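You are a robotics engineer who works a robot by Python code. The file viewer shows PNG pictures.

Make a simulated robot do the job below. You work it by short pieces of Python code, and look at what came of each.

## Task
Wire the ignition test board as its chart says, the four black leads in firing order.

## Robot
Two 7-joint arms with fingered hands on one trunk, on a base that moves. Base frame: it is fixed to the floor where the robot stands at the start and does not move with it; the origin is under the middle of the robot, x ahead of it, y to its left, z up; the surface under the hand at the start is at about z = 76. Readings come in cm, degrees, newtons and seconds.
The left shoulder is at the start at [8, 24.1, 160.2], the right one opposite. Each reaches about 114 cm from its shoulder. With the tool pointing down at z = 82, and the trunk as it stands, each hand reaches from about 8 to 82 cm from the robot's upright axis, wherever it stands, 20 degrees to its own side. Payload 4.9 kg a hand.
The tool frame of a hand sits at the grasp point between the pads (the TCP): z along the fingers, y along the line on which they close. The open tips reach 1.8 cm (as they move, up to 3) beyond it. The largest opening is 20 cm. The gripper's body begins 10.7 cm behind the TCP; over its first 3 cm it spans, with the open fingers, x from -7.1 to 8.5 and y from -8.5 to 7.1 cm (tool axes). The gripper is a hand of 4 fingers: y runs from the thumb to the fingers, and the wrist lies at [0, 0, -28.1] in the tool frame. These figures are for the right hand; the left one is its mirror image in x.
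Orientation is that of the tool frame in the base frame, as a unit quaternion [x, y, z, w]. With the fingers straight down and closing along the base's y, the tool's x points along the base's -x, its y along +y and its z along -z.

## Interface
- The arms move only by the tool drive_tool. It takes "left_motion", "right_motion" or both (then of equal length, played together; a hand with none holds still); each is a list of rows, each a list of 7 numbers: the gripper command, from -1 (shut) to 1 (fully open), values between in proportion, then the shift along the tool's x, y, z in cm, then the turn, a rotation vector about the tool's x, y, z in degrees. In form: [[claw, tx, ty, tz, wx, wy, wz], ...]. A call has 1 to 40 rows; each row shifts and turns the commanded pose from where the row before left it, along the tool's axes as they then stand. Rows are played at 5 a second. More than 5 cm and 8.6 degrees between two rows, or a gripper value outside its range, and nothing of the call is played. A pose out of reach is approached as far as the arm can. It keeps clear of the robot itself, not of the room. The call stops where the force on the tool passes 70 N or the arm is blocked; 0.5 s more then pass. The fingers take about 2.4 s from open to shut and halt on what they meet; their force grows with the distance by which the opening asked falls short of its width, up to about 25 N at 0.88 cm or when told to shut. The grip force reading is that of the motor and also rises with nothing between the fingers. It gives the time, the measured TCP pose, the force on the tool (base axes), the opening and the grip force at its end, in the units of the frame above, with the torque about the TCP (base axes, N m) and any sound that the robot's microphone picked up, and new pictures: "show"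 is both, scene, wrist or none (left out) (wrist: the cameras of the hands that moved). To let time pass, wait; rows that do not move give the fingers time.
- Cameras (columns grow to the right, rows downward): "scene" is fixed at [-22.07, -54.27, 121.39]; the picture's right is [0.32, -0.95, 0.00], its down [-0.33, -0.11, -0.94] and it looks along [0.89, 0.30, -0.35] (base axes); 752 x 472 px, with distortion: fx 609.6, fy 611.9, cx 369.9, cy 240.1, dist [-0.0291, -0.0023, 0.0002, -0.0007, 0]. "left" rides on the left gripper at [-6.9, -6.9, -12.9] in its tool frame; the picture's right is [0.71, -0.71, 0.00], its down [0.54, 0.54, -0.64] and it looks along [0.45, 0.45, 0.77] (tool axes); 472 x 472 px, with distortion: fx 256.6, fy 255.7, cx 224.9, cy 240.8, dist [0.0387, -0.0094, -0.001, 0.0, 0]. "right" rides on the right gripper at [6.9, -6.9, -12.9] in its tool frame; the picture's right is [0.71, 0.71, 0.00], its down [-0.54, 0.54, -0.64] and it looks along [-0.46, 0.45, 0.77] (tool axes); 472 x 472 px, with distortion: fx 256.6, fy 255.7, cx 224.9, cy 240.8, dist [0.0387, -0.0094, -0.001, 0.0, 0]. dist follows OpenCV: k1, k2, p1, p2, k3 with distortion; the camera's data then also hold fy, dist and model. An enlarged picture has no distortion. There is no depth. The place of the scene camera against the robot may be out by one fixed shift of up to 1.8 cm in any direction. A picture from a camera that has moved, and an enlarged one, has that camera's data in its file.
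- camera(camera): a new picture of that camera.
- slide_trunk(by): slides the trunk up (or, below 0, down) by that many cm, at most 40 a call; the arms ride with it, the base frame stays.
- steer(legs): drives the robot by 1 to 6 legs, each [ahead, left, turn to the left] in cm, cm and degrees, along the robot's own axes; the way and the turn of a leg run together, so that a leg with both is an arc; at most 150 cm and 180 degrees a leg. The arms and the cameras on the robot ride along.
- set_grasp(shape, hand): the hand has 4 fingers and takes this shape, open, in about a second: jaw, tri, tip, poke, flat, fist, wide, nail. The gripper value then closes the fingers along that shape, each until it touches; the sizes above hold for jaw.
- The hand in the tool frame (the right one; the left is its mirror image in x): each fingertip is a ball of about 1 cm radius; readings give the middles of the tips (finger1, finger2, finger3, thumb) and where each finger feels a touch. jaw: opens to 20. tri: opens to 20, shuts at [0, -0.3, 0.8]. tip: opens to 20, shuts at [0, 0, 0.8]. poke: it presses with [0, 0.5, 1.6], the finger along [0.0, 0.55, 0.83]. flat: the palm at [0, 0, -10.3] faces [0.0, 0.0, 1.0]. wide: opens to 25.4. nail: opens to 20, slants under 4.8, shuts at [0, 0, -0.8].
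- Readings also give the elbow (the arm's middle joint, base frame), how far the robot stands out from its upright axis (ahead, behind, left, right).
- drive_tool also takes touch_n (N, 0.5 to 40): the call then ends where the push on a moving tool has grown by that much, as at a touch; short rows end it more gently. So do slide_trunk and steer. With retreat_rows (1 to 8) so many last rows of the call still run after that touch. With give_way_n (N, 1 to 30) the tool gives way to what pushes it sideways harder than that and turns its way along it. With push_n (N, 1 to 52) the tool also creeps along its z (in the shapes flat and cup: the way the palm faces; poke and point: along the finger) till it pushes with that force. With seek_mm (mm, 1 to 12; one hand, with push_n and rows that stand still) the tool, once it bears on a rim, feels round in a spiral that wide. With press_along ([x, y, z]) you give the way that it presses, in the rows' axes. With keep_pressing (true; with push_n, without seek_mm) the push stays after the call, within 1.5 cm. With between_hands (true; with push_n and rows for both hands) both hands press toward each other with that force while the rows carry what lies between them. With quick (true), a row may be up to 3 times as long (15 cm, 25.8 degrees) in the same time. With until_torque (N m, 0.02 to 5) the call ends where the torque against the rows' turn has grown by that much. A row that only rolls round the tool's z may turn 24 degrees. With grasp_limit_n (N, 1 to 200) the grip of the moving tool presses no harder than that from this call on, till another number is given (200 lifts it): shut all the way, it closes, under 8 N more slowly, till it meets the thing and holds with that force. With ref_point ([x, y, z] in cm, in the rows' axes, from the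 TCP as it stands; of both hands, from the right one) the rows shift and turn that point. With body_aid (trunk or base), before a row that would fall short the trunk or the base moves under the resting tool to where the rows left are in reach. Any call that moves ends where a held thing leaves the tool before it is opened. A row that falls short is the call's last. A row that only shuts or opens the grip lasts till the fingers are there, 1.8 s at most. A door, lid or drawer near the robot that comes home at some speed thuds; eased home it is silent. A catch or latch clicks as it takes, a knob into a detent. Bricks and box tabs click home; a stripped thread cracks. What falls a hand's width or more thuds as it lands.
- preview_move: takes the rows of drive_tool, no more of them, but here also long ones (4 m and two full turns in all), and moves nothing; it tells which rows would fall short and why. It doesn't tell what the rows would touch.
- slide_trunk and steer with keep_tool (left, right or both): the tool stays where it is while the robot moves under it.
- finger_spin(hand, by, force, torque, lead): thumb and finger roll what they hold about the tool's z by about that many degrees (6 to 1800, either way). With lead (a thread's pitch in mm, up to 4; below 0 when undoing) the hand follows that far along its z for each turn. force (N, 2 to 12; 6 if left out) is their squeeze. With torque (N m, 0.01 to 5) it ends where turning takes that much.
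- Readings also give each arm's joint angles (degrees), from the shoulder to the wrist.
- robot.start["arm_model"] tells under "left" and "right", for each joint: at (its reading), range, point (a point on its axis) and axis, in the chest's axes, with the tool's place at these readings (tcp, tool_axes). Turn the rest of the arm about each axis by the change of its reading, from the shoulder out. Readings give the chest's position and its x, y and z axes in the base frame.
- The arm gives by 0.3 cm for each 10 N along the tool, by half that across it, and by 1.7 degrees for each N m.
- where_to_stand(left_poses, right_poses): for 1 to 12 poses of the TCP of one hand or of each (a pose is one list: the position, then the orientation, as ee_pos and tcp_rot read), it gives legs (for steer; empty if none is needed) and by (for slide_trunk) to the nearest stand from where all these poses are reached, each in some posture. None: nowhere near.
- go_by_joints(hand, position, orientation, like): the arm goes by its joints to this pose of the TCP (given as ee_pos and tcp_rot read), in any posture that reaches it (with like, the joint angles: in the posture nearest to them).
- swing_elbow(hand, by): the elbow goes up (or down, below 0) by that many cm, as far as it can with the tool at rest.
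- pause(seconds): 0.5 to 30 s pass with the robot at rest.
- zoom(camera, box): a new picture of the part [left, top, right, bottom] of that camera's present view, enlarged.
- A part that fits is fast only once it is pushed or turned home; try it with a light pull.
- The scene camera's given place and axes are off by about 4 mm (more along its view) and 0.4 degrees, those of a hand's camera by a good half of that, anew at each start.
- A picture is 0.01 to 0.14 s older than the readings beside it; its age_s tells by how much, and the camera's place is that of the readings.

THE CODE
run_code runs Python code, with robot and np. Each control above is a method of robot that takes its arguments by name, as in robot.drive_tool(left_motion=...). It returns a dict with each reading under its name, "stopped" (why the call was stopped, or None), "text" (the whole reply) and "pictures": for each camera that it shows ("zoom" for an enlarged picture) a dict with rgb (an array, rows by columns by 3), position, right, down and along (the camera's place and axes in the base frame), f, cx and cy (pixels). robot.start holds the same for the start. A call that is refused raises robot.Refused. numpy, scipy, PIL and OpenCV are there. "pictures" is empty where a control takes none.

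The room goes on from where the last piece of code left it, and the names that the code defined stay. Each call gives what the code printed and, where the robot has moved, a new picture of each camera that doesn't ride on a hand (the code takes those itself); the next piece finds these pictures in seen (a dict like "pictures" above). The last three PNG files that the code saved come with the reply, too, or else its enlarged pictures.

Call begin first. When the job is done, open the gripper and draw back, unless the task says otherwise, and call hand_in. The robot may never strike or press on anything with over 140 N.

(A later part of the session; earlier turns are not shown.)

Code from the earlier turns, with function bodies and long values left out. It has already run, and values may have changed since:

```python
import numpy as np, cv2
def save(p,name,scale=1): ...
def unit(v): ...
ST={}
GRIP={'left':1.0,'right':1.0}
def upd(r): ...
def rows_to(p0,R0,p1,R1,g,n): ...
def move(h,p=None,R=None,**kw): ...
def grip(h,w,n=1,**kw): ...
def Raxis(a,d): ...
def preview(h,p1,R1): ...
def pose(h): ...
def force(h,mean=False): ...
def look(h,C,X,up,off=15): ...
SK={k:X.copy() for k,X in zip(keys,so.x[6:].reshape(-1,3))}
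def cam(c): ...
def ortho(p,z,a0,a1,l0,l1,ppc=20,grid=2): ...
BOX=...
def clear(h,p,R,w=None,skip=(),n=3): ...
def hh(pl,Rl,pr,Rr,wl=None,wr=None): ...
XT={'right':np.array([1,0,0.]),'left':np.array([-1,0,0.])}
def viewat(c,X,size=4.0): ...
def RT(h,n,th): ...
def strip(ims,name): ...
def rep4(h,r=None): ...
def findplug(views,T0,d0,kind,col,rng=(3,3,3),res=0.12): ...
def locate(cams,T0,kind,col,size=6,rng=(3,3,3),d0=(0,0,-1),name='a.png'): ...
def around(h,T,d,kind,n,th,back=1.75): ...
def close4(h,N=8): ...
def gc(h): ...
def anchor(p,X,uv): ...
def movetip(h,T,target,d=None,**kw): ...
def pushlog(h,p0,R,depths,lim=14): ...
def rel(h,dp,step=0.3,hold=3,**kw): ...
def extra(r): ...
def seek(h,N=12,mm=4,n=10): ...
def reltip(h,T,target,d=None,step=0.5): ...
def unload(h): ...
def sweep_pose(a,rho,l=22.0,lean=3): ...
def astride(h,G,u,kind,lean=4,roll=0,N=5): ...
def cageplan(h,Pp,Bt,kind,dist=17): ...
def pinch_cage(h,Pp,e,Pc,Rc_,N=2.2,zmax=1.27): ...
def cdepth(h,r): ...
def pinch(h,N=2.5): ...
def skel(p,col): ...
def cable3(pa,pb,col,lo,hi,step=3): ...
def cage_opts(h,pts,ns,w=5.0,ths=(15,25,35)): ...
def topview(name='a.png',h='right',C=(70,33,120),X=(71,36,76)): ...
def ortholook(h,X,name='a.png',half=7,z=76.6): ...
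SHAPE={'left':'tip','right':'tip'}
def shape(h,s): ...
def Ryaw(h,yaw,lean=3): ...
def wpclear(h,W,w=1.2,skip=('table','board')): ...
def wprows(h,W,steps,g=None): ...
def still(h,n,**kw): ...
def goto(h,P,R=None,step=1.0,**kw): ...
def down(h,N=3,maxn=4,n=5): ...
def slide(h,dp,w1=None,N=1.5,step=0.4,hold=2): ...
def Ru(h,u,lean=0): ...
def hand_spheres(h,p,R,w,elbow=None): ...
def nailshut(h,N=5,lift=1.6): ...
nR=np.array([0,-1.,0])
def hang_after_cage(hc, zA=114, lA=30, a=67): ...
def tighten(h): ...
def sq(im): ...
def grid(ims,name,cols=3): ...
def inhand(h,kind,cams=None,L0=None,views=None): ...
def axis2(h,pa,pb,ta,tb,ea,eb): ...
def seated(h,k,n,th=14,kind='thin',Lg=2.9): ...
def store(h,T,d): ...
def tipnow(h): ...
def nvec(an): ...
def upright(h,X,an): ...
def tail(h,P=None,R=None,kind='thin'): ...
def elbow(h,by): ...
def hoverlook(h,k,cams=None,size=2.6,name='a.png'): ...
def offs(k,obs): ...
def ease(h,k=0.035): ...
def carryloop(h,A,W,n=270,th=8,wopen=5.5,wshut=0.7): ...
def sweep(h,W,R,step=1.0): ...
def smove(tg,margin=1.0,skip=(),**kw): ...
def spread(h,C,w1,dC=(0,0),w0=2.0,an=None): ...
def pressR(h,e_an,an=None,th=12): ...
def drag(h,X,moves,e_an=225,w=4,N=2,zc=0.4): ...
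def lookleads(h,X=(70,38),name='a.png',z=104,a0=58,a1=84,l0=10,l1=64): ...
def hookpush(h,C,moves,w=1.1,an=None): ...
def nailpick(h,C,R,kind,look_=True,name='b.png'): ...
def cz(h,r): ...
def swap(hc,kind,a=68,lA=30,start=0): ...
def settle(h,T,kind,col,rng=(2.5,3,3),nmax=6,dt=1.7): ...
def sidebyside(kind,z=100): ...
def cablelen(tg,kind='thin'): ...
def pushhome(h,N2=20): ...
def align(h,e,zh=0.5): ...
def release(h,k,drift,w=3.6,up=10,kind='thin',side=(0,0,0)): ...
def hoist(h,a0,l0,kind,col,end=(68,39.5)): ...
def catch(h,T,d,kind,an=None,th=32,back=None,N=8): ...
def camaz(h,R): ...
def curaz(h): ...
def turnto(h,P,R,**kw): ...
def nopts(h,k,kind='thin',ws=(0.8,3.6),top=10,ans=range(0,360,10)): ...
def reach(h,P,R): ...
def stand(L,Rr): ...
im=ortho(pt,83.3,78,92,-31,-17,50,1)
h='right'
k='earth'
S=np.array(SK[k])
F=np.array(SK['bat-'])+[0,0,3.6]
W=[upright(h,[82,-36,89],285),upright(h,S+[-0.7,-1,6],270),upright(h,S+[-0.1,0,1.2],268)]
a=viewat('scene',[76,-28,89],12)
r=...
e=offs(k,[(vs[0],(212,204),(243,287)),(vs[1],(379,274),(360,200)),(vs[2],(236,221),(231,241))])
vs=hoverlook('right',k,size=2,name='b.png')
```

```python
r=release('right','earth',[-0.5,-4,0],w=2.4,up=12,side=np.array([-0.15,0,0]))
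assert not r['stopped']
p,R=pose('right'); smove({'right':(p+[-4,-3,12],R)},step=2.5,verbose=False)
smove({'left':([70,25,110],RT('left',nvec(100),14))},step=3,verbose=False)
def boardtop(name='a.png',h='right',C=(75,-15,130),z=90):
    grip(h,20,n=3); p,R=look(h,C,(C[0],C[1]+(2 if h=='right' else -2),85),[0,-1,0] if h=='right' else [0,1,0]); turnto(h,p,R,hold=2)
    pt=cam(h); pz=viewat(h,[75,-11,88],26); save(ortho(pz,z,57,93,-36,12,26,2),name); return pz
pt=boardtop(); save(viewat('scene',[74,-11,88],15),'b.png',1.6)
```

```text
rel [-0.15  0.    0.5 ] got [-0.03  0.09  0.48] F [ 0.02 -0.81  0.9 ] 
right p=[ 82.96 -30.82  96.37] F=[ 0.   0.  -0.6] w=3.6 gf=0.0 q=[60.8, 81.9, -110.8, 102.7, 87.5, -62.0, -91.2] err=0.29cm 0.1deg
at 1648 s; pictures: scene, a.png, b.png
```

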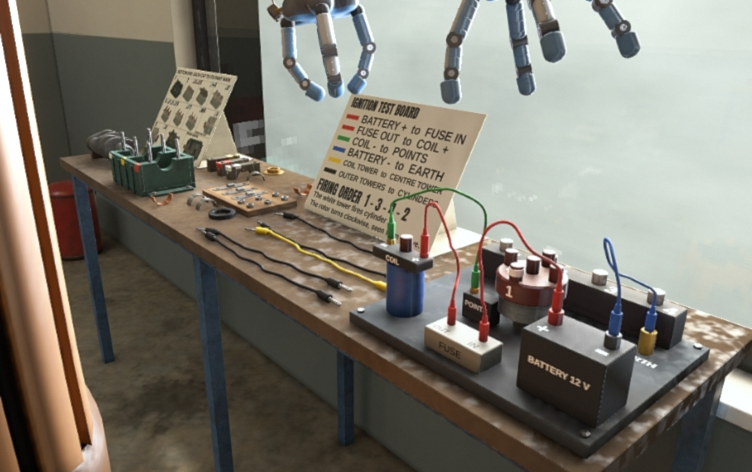

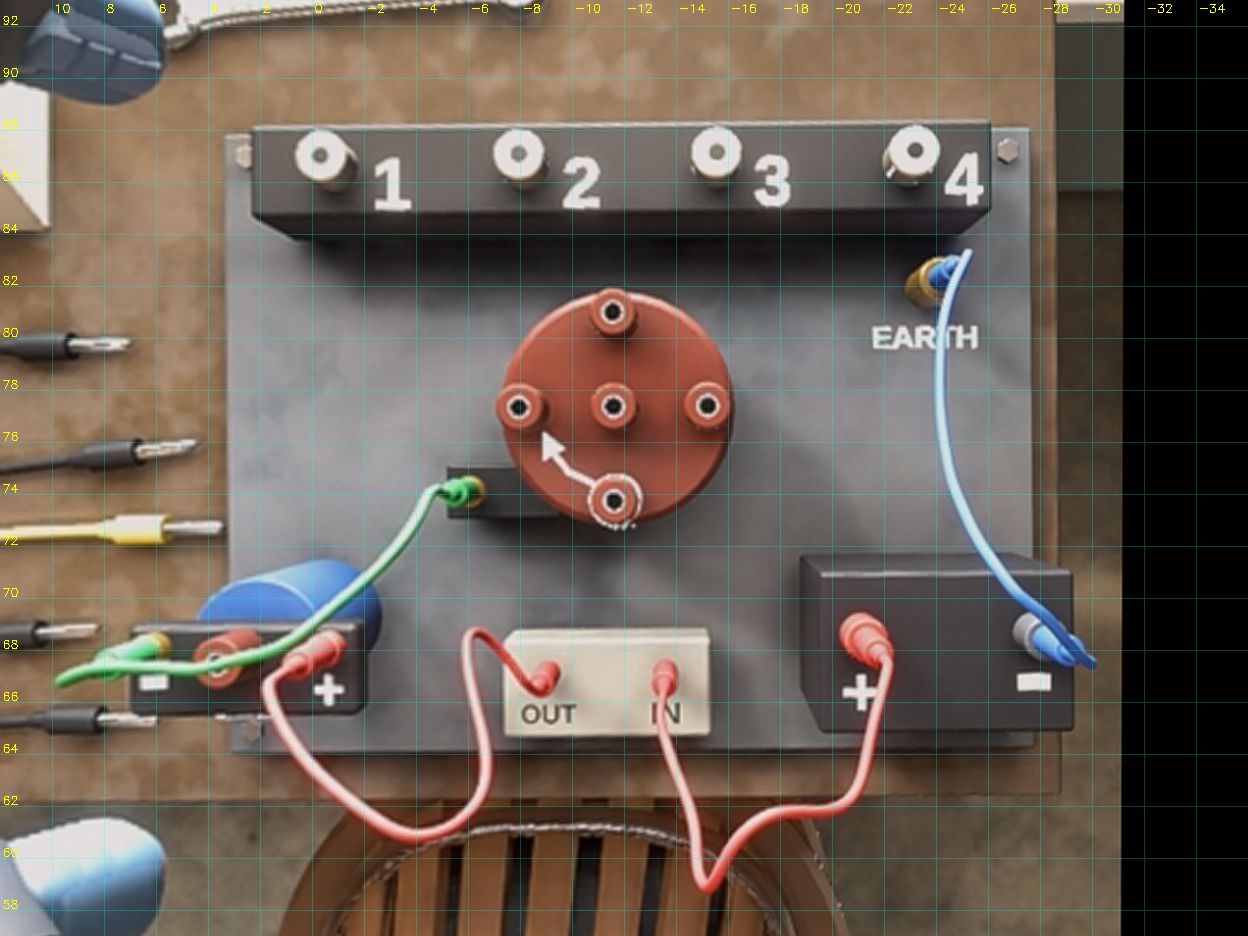

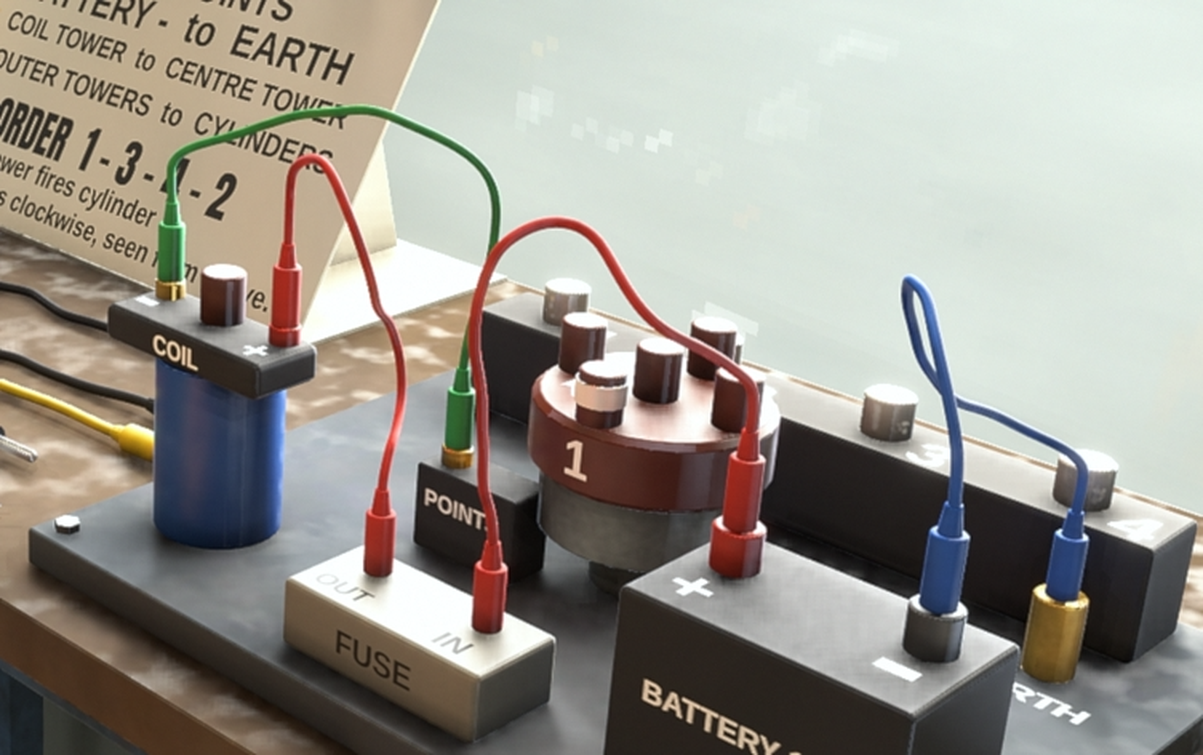

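```python
BOX['loop1']=([59.5,-22.5,84],[68.5,-12.5,97.5]); BOX['loop2']=([61,-8.5,84],[68.5,0.8,97.5]); BOX['loop4']=([67,-30,85],[84.5,-23,97]); LOOPS=('loop1','loop2','loop3','loop4')
grip('right',5.5,n=3); smove({'right':([66,-32,112],RT('right',nvec(270),14))},step=3,verbose=False)
h='left'; R=Raxis([0,1,0],-35)@RT(h,nvec(90),0); print(R[:,2]); grip(h,0.2,n=4)
smove({h:([60,14,106],R)},step=3,verbose=False)
W=[[62.5,5.5,104],[63,4.6,96.3],[70,3.6,96.3],[77.5,4,94],[74,4.3,97],[70,5,106]]
print(wpclear(h,[(w,R) for w in W],0.2,skip=LOOPS))
im=[]
for w in W:
    r=smove({h:(w,R)},step=1.0,verbose=False,margin=0.5,touch_n=3,skip=LOOPS)
    if r['stopped']: print(w,force(h),r['stopped']); break
    im.append(viewat('scene',[70,1,94],11))
grid(im,'a.png',3)
```

```text
[ 0.57  0.   -0.82]
left p=[ 65.7   20.33 108.17] F=[ 0.33 -0.15  0.3 ] w=0.0 gf=25.2 q=[74.1, 76.7, -106.3, 147.1, 55.4, -81.1, -54.5] err=8.79cm 21.4deg
Traceback (most recent call last):
  File "code204", line 4, in <module>
    smove({h:([60,14,106],R)},step=3,verbose=False)
    ~~~~~^^^^^^^^^^^^^^^^^^^^^^^^^^^^^^^^^^^^^^^^^^
  File "code154", line 8, in smove
    if P is not None and np.linalg.norm(pose(h)[0]-np.array(P))>1.5: raise RuntimeError(f'{h} fell short: {extra(r)}')
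                                                                     ^^^^^^^^^^^^^^^^^^^^^^^^^^^^^^^^^^^^^^^^^^^^^^^^^
RuntimeError: left fell short: ['left hand out of reach, approached as far as the arm can: row 4 (row 4: joint 4 at its end (1 is at the shoulder); short by 2.2 cm and 5.0 degrees)']
at 1657 s; pictures: scene
```

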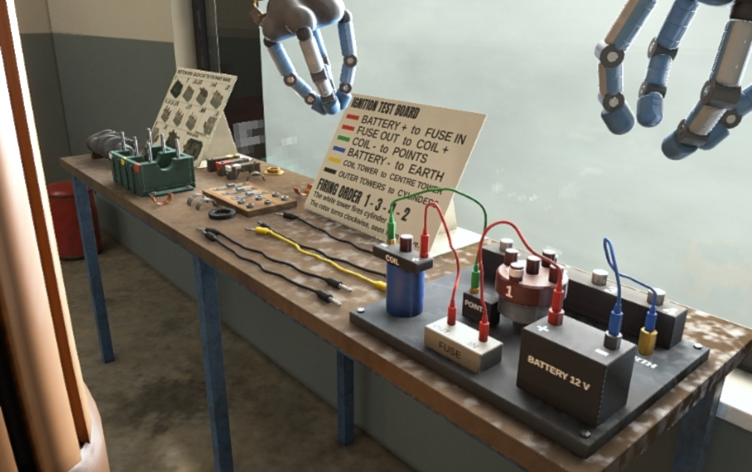

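```python
r=upd(robot.slide_trunk(by=10,keep_tool='both')); print(r['stopped'],ST['chest position'])
h='left'; R=Raxis([0,1,0],-28)@RT(h,nvec(90),0)
print(preview(h,[62.5,5.5,104],R)['text'][:200])
smove({h:([62,12,106],R)},step=3,verbose=False)
W=[[62.5,5.5,104],[63,4.6,96.3],[70,3.6,96.3],[77.5,4,94],[74,4.3,97],[70,5,106]]
print(wpclear(h,[(w,R) for w in W],0.2,skip=LOOPS))
im=[]
for w in W:
    r=smove({h:(w,R)},step=1.0,verbose=False,margin=0.5,touch_n=3,skip=LOOPS)
    if r['stopped']: print(w,force(h),r['stopped']); break
    im.append(viewat('scene',[70,1,94],11))
grid(im,'a.png',3)
```

```text
None [15.73, -11.83, 155.77]
every row is in reach
left fingertips at the last pose, as now bent (base frame): [[56.6, -27.0, 102.8], [56.0, -28.1, 102.8], [57.0, -28.8, 103.5], [57.5, -27.7, 103.4]]
(2.72, 'plug_coil- [63.   4.6 96.3] f=0.62')
at 1681 s; pictures: scene, a.png
```

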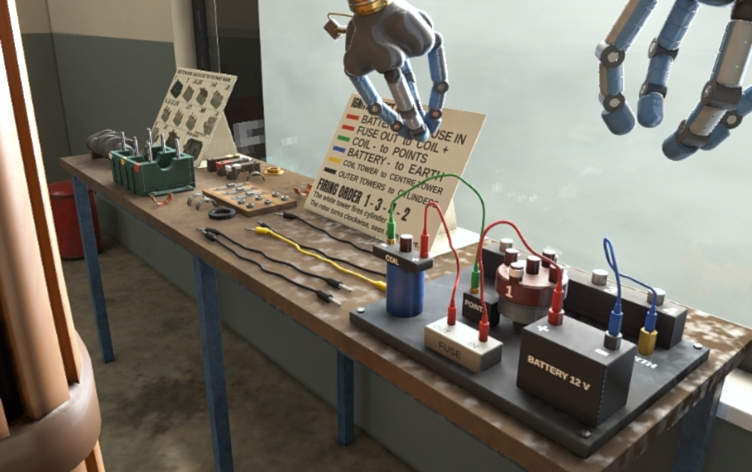

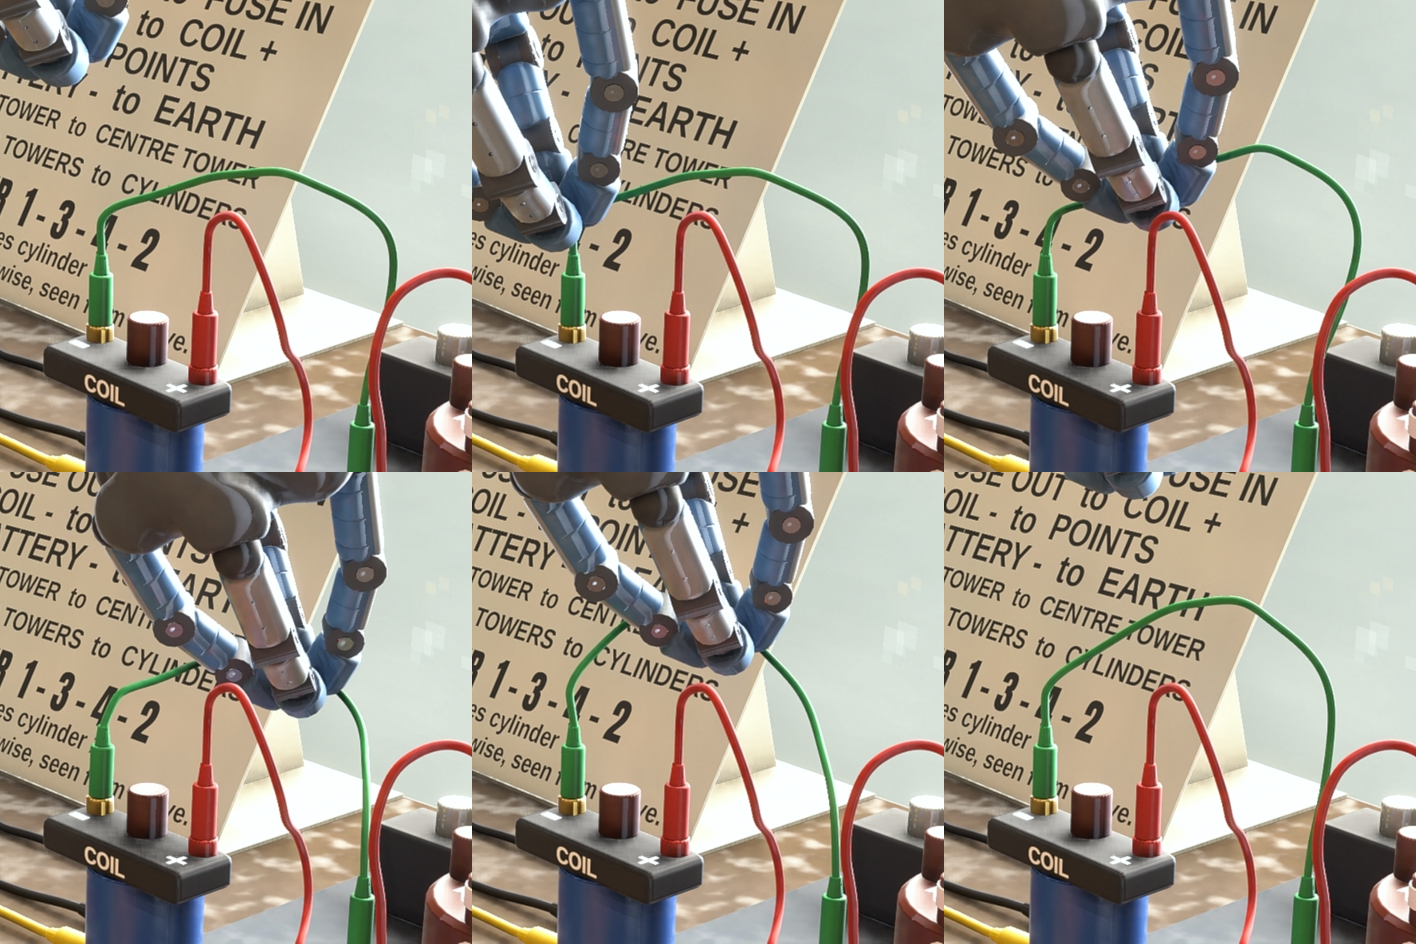

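```python
BOX['loop3']=([66.5,-6,88],[76,8,99.5])
smove({'left':([68,30,110],RT('left',nvec(90),10))},step=3,verbose=False)
p=lookleads('left',(70,40),a0=56,a1=86,l0=8,l1=66)
```

```text
at 1687 s; pictures: scene, a.png
```

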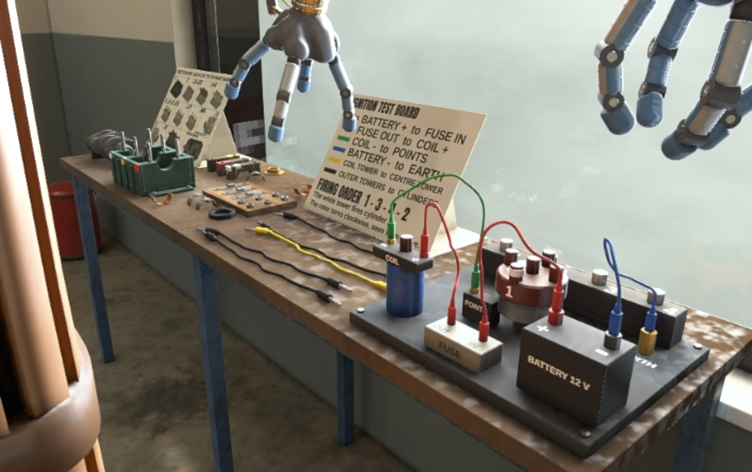

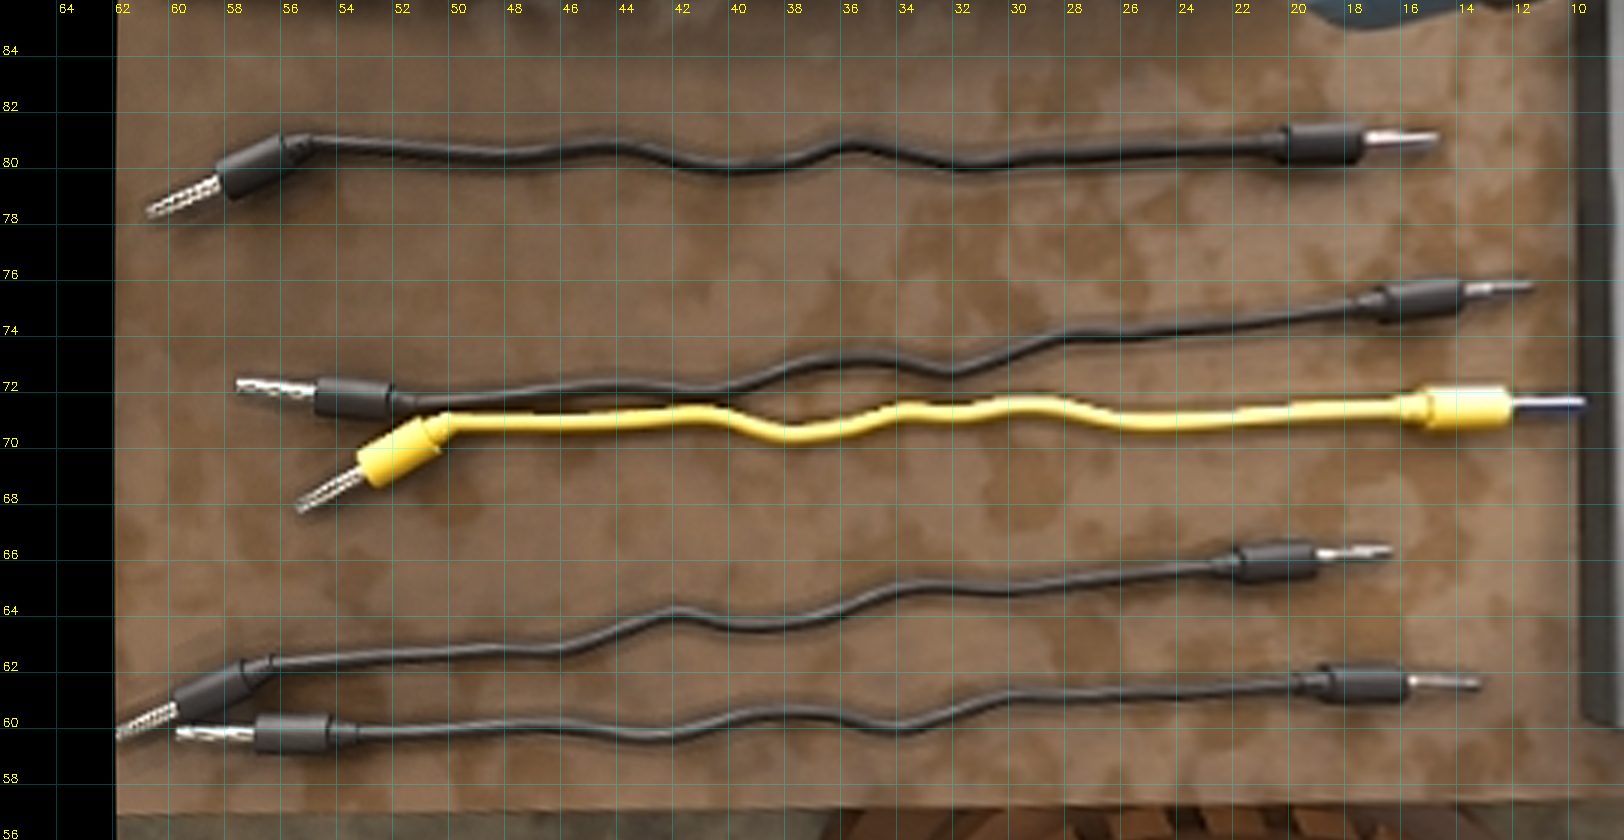

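```python
ps=viewat('scene',[70,33,76.6],11); pl=viewat('left',[70,34,76.6],19)
C=cable3(pl,ps,'yellow',np.array([68,17,75.6]),np.array([73,50,78.5]),step=10); print(np.round(C[np.argsort(C[:,1])],2).tolist())
smove({'left':([70,40,98],RT('left',nvec(90),0))},step=3,verbose=False)
spread('left',(70.6,37.5),7.6,dC=(0.6,0),w0=1.1)
smove({'left':([70,42,98],None)},step=3,verbose=False)
p=lookleads('left',(70,40),a0=56,a1=86,l0=8,l1=66)
```

```text
[[71.05, 19.38, 76.84], [70.95, 20.65, 76.8], [70.76, 22.39, 76.8], [70.76, 23.66, 76.68], [70.75, 25.21, 76.6], [70.83, 26.24, 76.64], [70.99, 27.14, 76.64], [71.23, 28.09, 76.56], [71.31, 28.97, 76.56], [71.3, 29.89, 76.44], [71.13, 30.91, 76.4], [71.03, 31.93, 76.4], [71.03, 32.61, 76.44], [71.1, 33.34, 76.4], [71.02, 34.08, 76.4], [70.69, 35.13, 76.4], [70.53, 36.0, 76.36], [70.36, 36.64, 76.44], [70.28, 37.27, 76.48], [70.28, 37.89, 76.48], [70.43, 38.5, 76.52], [70.66, 39.18, 76.48], [70.81, 39.71, 76.52], [70.88, 40.23, 76.6], [70.96, 40.75, 76.6], [70.95, 41.11, 76.6], [71.02, 41.62, 76.52], [70.94, 41.98, 76.6], [70.86, 42.55, 76.64], [70.86, 42.91, 76.64], [70.86, 43.47, 76.64], [70.85, 43.82, 76.64], [70.85, 44.16, 76.64], [70.85, 44.51, 76.64], [70.85, 44.85, 76.64], [70.77, 45.26, 76.68], [70.83, 46.34, 76.64], [70.83, 46.67, 76.64], [70.83, 47.01, 76.64], [70.83, 47.33, 76.68], [70.82, 47.66, 76.64], [70.82, 47.99, 76.64], [70.82, 48.31, 76.68], [70.81, 48.63, 76.68], [70.81, 48.95, 76.72], [70.81, 49.26, 76.72], [70.73, 49.69, 76.84]]
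rel [ 0.   0.  -0.7] got [ 0.23  0.12 -0.77] F [ 0.05  1.08 -0.1 ] 
left p=[70.8  37.57 78.11] F=[-0.34  0.38  2.6 ] w=1.12 gf=0.1 [[-0.01, 1.61, 0.81], [0.05, -1.45, 0.75]] None None
left p=[71.4  37.49 78.18] F=[-0.1 -1.   1.7] w=7.4 gf=0.1 [[-4.66, 0.02, 0.77], [-0.09, 4.74, 0.79], [4.83, 0.01, 0.8], [0.03, -4.74, 0.91]] None
at 1710 s; pictures: scene, a.png
```

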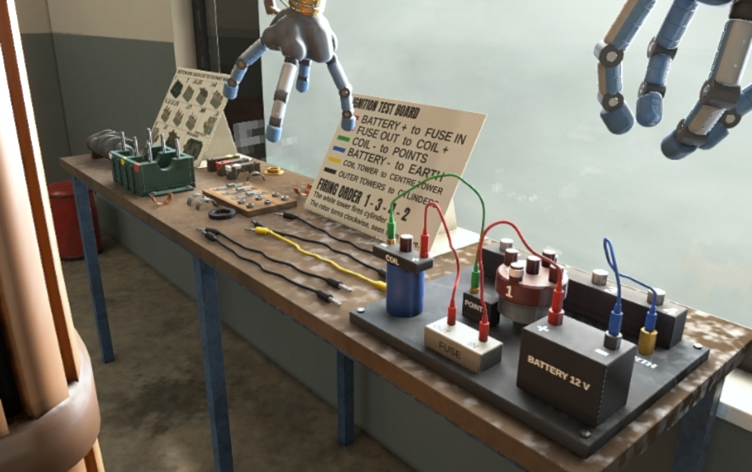

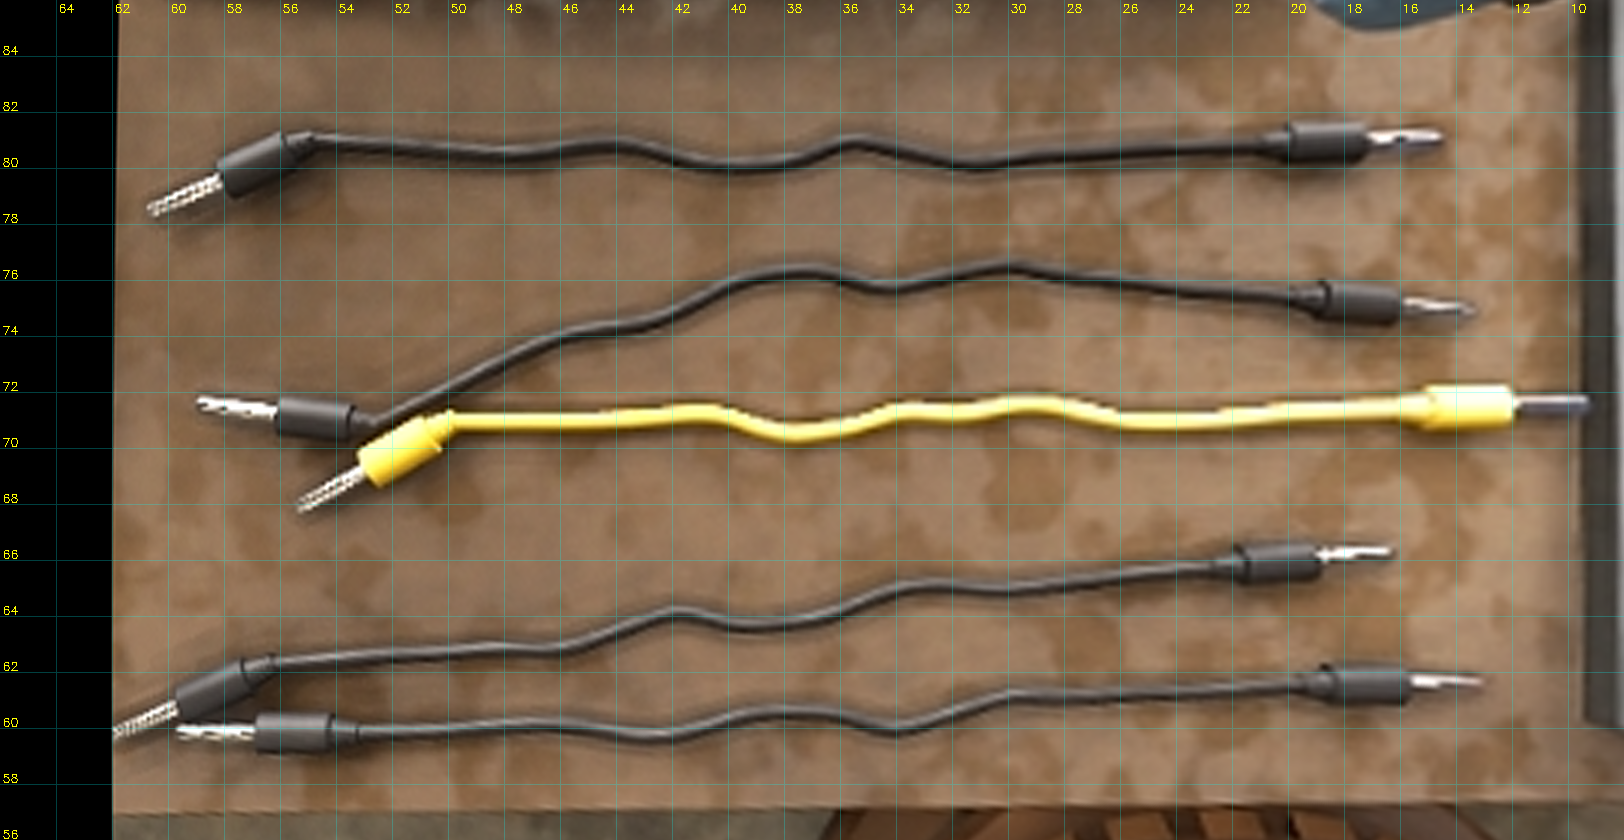

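```python
def cablepick(h,C,R,name='b.png',N=4,push=5):
    turnto(h,[C[0]-1,C[1]+2,100],R)
    if SHAPE[h]!='nail': shape(h,'nail')
    grip(h,1.7,n=7,grasp_limit_n=200)
    smove({h:([C[0],C[1],88],R)},step=3,verbose=False)
    smove({h:([C[0],C[1],80],R)},step=2,verbose=False,margin=0.3)
    goto(h,[C[0],C[1],77.7],R); p,_=pose(h); rel(h,[0,0,76.55-p[2]],step=0.45,hold=1,touch_n=4); r=down(h,push)
    p,R=pose(h); a=viewat(h,p+[0,0,0.8],3.5); b=viewat('scene',p+[0,0,0.8],3.5)
    GRIP[h]=-1
    r=upd(robot.drive_tool(**{h+'_motion':[[-1,0,0,0,0,0,0]]*4},push_n=push,grasp_limit_n=N)); rep4(h,r)
    a2=viewat(h,p+[0,0,0.8],3.5); b2=viewat('scene',p+[0,0,0.8],3.5)
    p,R=pose(h); r=move(h,p+[0,0,1.6],R,step=0.5,hold=1,verbose=False); rep4(h,r); p,R=pose(h)
    grid([a,a2,viewat(h,p+[0,0,0.8],3.5),b,b2,viewat('scene',p+[0,0,0.8],3.5)],name); return r
r=cablepick('left',(71.2,41),Ryaw('left',-11,0))
```

```text
rel [ 0.   0.  -1.2] got [ 0.01 -0.12 -1.2 ] F [-0.84 -0.16  0.5 ] 
left p=[71.2  40.89 76.17] F=[-1.44  0.65  4.9 ] w=1.79 gf=0.0 [[0.0, 1.86, -0.75], [0.01, -1.8, -0.81]] [None, [0.03, 1.9, 0.15], None, [0.03, -1.8, 0.15]] None
left p=[71.24 40.87 76.19] F=[-0.51 -0.31  6.9 ] w=0.02 gf=4.0 [[-14.11, 0.02, -0.91], [-0.05, 0.99, -0.78], [14.13, -0.02, -0.92], [0.03, -0.88, -0.86]] [None, [0.09, 0.84, 0.16], None, [0.15, -0.82, 0.18]]
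left p=[71.16 40.89 77.46] F=[-0.5  -0.53 -0.5 ] w=0.02 gf=3.7 [[-12.55, -0.01, 0.1], [0.0, 1.05, -0.75], [12.68, 0.03, 0.09], [0.0, -0.99, -0.76]] None
at 1731 s; pictures: scene, b.png
```

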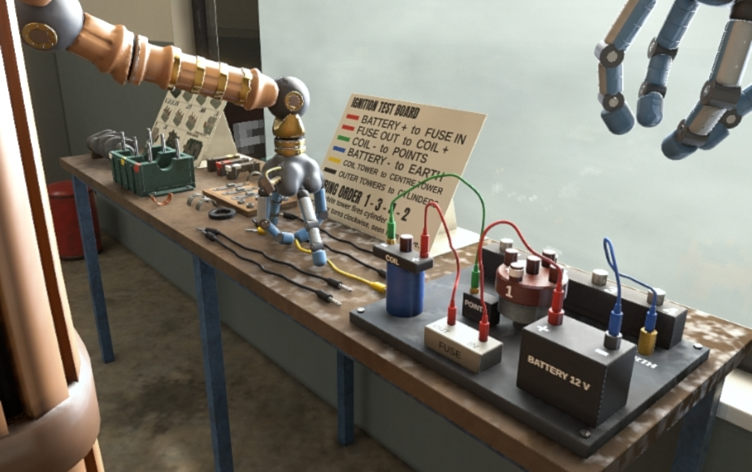

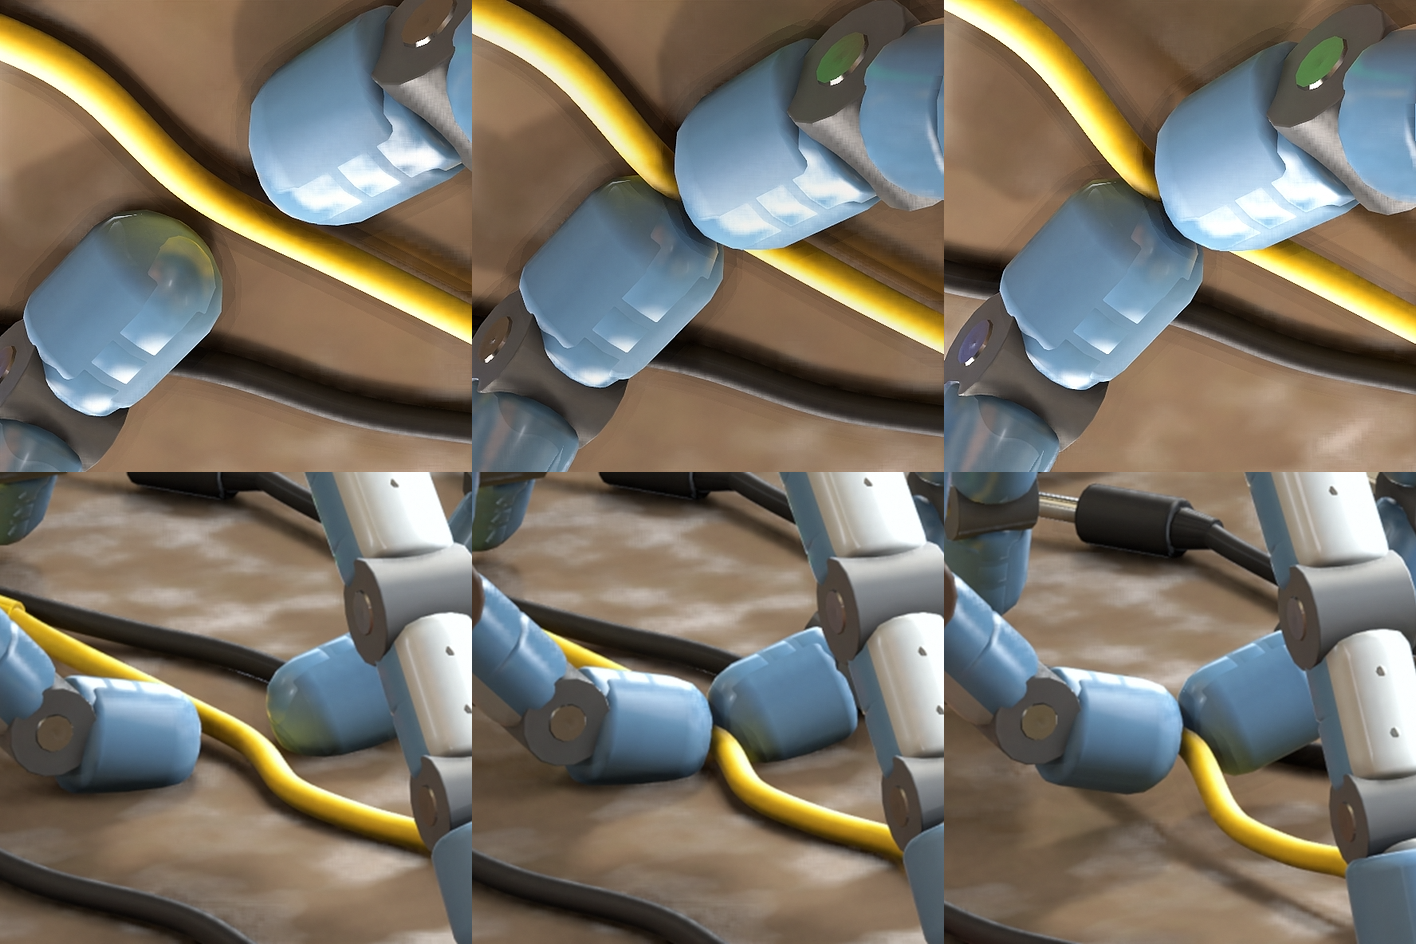

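```python
h='left'; p,R=pose(h)
r=move(h,p+[-0.5,-1,6],R,step=0.8,hold=1,verbose=False); rep4(h,r); p,R=pose(h)
a=viewat(h,p+[0,0,0.8],2.5); b=viewat('scene',p+[0,0,0.8],2.5)
for i in range(3): r=upd(robot.pause(seconds=6)); rep4(h,r)
grid([a,viewat(h,p+[0,0,0.8],2.5),b,viewat('scene',p+[0,0,0.8],2.5),viewat('scene',p+[0,-4,-2],12)],'a.png',3)
```

```text
left p=[70.68 39.79 83.67] F=[-0.14  0.03  0.4 ] w=0.02 gf=3.8 [[-12.55, -0.01, 0.1], [0.0, 1.05, -0.75], [12.68, 0.03, 0.09], [0.02, -0.87, -0.63]] None
left p=[70.7  39.8  83.63] F=[-0.46 -0.4   0.1 ] w=0.02 gf=3.7 [[-12.55, -0.01, 0.1], [0.0, 1.05, -0.75], [12.68, 0.03, 0.09], [0.02, -0.87, -0.63]] None
left p=[70.7  39.8  83.63] F=[ 0.36 -0.02  0.3 ] w=0.02 gf=4.0 [[-12.55, -0.01, 0.1], [0.0, 1.05, -0.75], [12.68, 0.03, 0.09], [0.02, -0.87, -0.63]] None
left p=[70.7  39.8  83.63] F=[ 0.14 -1.2  -0.1 ] w=0.02 gf=3.8 [[-12.55, -0.01, 0.1], [0.0, 1.05, -0.75], [12.68, 0.03, 0.09], [0.02, -0.87, -0.63]] None
at 1752 s; pictures: scene, a.png
```

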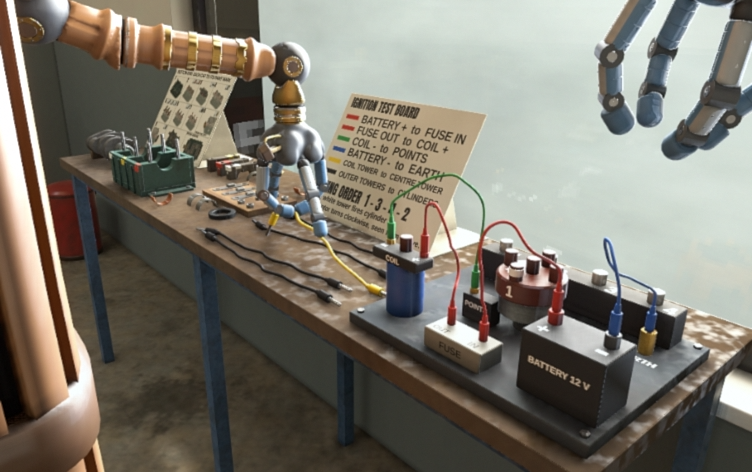

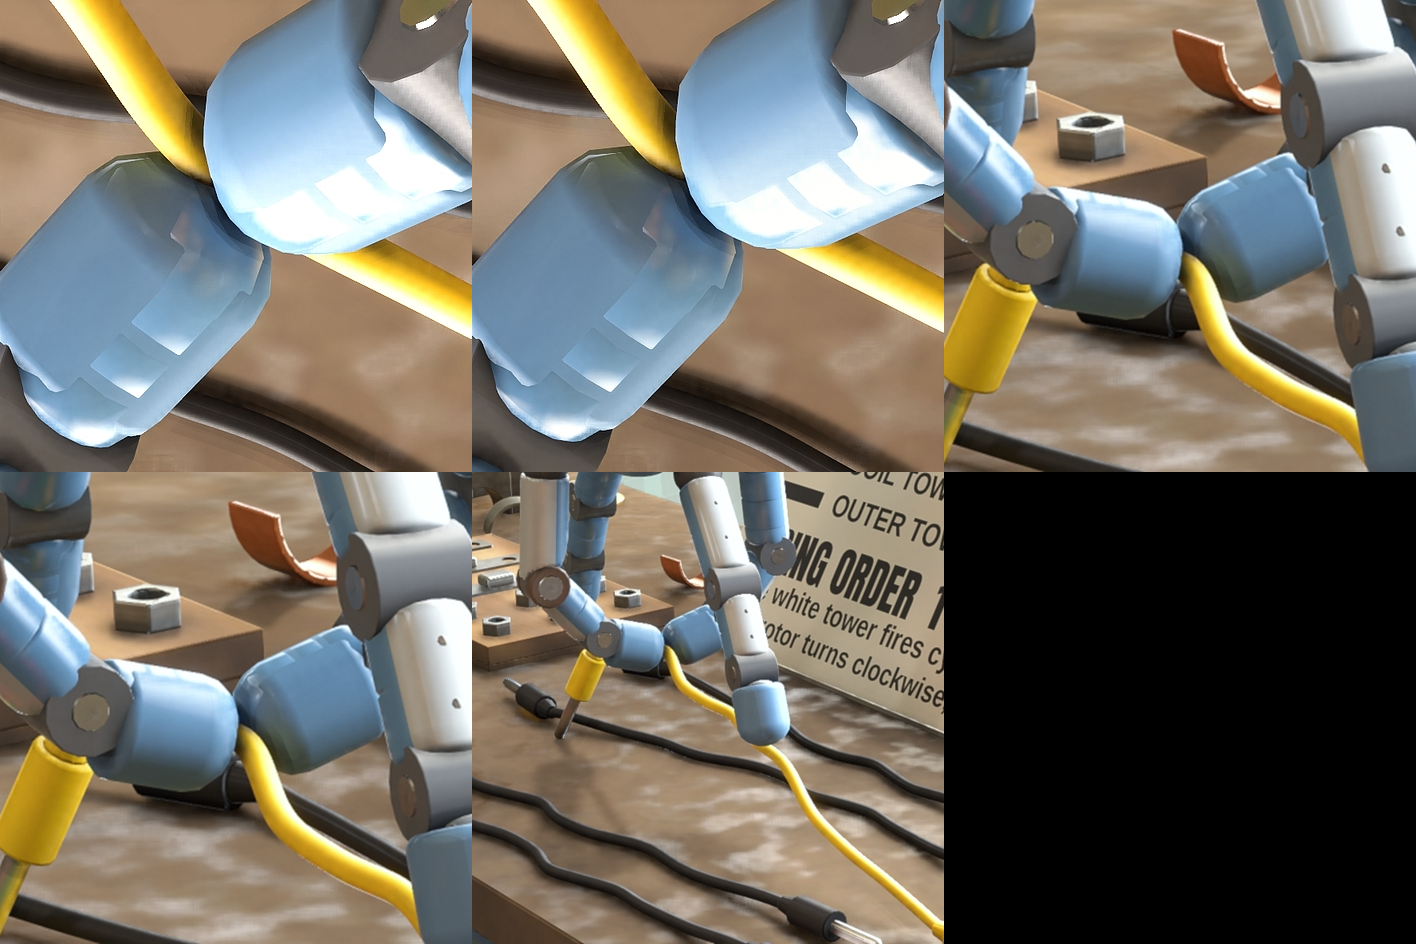

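```python
r=upd(robot.pause(seconds=0.5)); print(cz('left',r)); rep4('left',r); rep4('right',r)
p,R=pose('left'); print(p,R, R@XT['left'])
a=viewat('scene',[70,32,82],22); b=cam('left')
strip([a,b],'a.png')
```

```text
None
left p=[70.7  39.8  83.62] F=[ 0.7  -0.39 -0.6 ] w=0.02 gf=4.3 [[-12.55, -0.01, 0.1], [0.0, 1.05, -0.75], [12.68, 0.03, 0.09], [0.02, -0.87, -0.63]] None
right p=[ 65.95 -32.12 111.73] F=[-0.07  0.31  0.8 ] w=5.43 gf=0.0 [[3.69, -0.05, 0.8], [-0.01, 3.75, 0.91], [-3.74, -0.02, 0.79], [-0.02, -3.68, 0.75]] None
[70.7  39.8  83.62] [[ 0.2   0.98  0.  ]
 [ 0.98 -0.2  -0.  ]
 [-0.    0.   -1.  ]] [-0.2  -0.98  0.  ]
at 1752 s; pictures: scene, a.png
```

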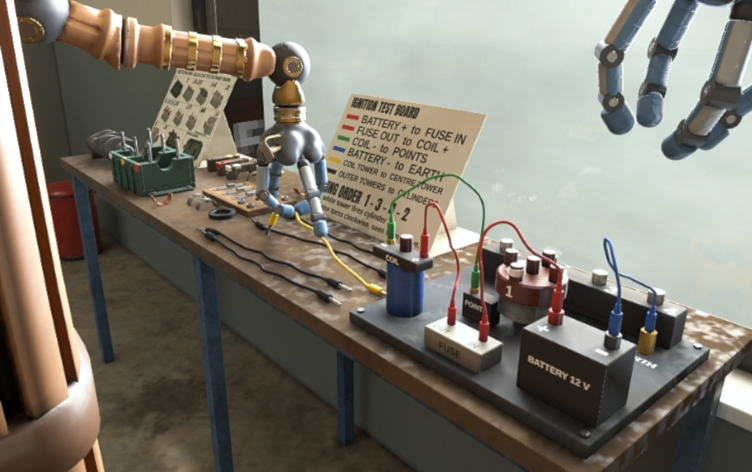

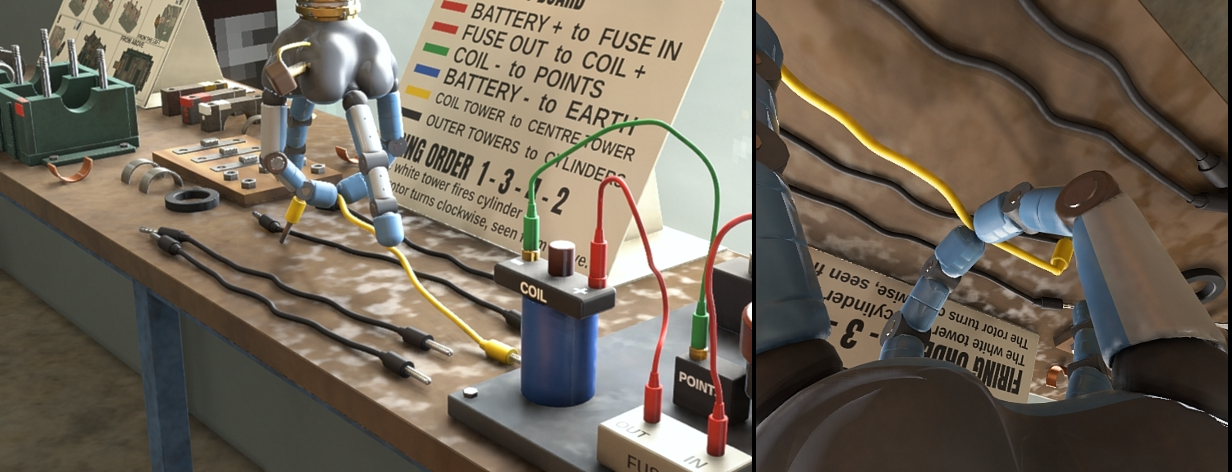

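```python
def hoist2(h,a0,lt,Lr,end=(67,40,121),yawend=None):
    # lt: l of the far plug's tail on the table, Lr: cable length from pinch to that tail
    p,R=pose(h); W=[(p,R)]
    for th in (40,60,75):
        q=np.array([a0,lt+Lr*np.cos(np.radians(th)),76.5+Lr*np.sin(np.radians(th))])
        if q[2]>p[2]+1: W.append((q,R))
    W.append((W[-1][0]+[0,0,9],R)); E=np.array(end,float); R2=R if yawend is None else Ryaw(h,yawend,0)
    for w in W[1:]+[(E,R2)]:
        c=hh(*(w+pose('right'))); assert c>1,(c,w[0])
    c=wpclear(h,W+[(E,R2)],0.5,skip=('table',)); print(c); assert c[0]>0.5
    rows=wprows(h,W,[2]*(len(W)-2)+[1.4])+rows_to(np.array(W[-1][0],float),R,E,R2,GRIP[h],14)
    for i in range(0,len(rows),40):
        r=upd(robot.drive_tool(**{h+'_motion':rows[i:i+40]})); print(cz(h,r),r['stopped'],r['time']); rep4(h,r)
        assert not r['stopped']
    u=R2@XT[h]; B=E+unit([u[0],u[1],0])*5-[0,0,Lr+3.5]; print('expect',B)
    return B
B=hoist2('left',71,17.5,25,yawend=0)
Ro=RT('right',nR,31)
print(hh(*(pose('left')+(B+nR*11.5+[0,0,8],Ro))), hh(*(pose('left')+(B+[0,0,4],Ro))))
smove({'right':([66,0,116],Ro)},step=3.5,verbose=False)
a=viewat('scene',[67,35,104],22); strip([a,cam('left')],'a.png')
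```

```text
(1.9, 'loop3 [ 71.   24.  100.6] f=0.00')
None None 1759.6
left p=[ 67.14  40.18 121.08] F=[ 0.21 -0.34 -0.4 ] w=0.02 gf=3.8 [[-12.55, -0.01, 0.1], [0.0, 1.05, -0.75], [12.59, 0.01, 0.12], [0.02, -0.87, -0.63]] None
expect [67.  35.  92.5]
5.839483586463507 -0.6888106633506705
at 1763 s; pictures: scene, a.png
```

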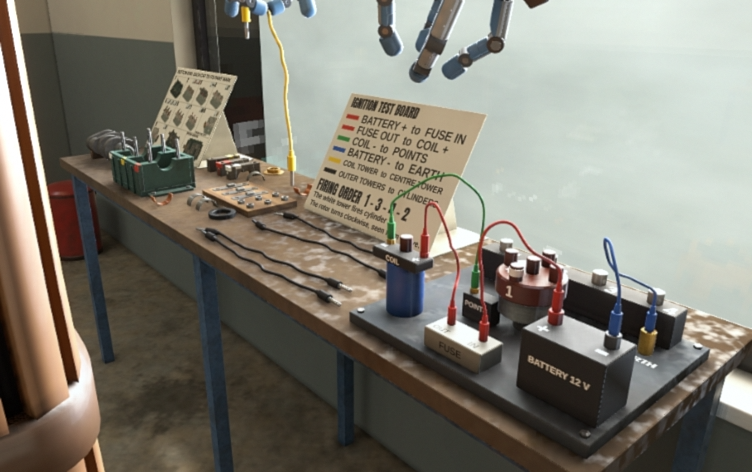

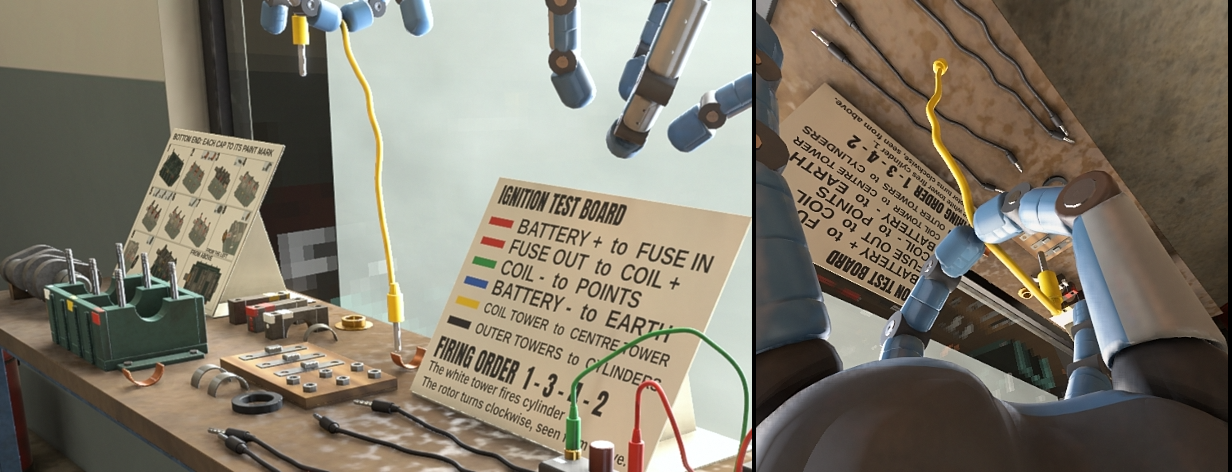

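```python
T,d,vs=locate(['left','scene'],np.array([67,35,91.]),'thick','yellow',size=9,rng=(3,4,3),name='b.png'); print(T,d)
B=T.copy(); Ro=RT('right',nR,31)
print(hh(*(pose('left')+(B+nR*11.5+[0,0,8],Ro))), hh(*(pose('left')+(B+[0,0,4.5]-0.75*Ro[:,2],Ro))))
```

```text
plug [66.69 32.16 91.41] [-0.02 -0.05 -1.  ] 0.73 [0.26, 0.47]
[66.69 32.16 91.41] [-0.02 -0.05 -1.  ]
8.520349317380527 2.0629588853201524
at 1767 s; pictures: b.png
```

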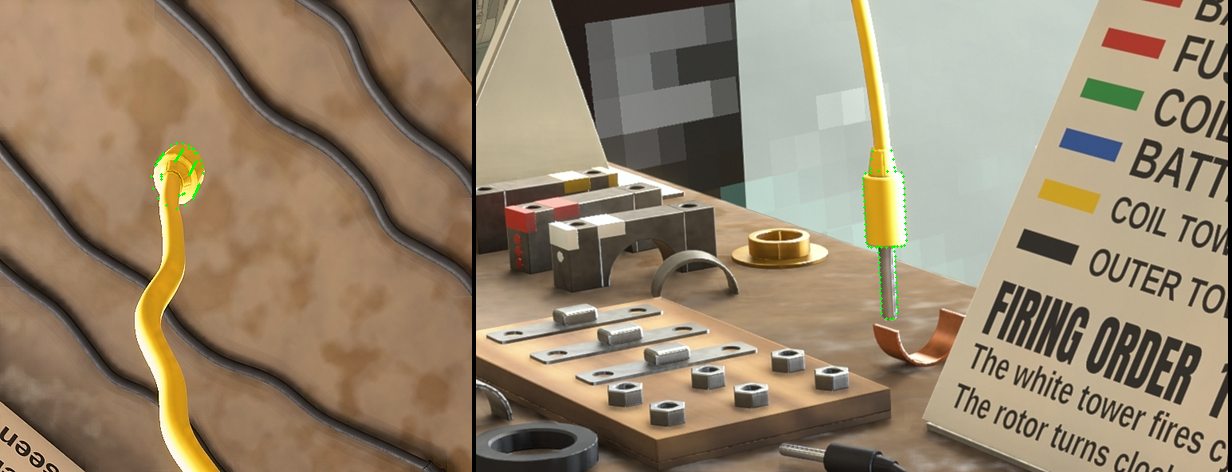

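```python
smove({'right':(B+nR*12+[0,0,16],Ro)},step=3.5,verbose=False)
r=smove({'right':(B+nR*10.5+[0,0,8],Ro)},step=3,hold=1,verbose=False)
T,d,vs=settle('right',B,'thick','yellow',rng=(1.8,1.8,1.2),dt=1.0); rep4('left')
```

```text
right p=[ 66.32  19.73 107.66] F=[-0.02  0.81  0.  ] w=5.43 gf=0.1 q=[21.5, 62.1, -102.8, 111.8, 57.0, -58.3, -40.4] err=0.62cm 0.2deg
plug [66.64 32.74 91.33] [-0.01 -0.01 -1.  ] 0.78 [0.41, 0.46]
plug [66.66 32.73 91.35] [-0.01 -0.01 -1.  ] 0.8 [0.43, 0.46]
left p=[ 67.    40.31 121.02] F=[0.03 0.14 0.5 ] w=0.02 gf=3.9 [[-12.55, -0.01, 0.1], [0.0, 1.05, -0.75], [12.59, 0.01, 0.12], [0.02, -0.87, -0.63]] None
at 1772 s; pictures: scene, a.png
```

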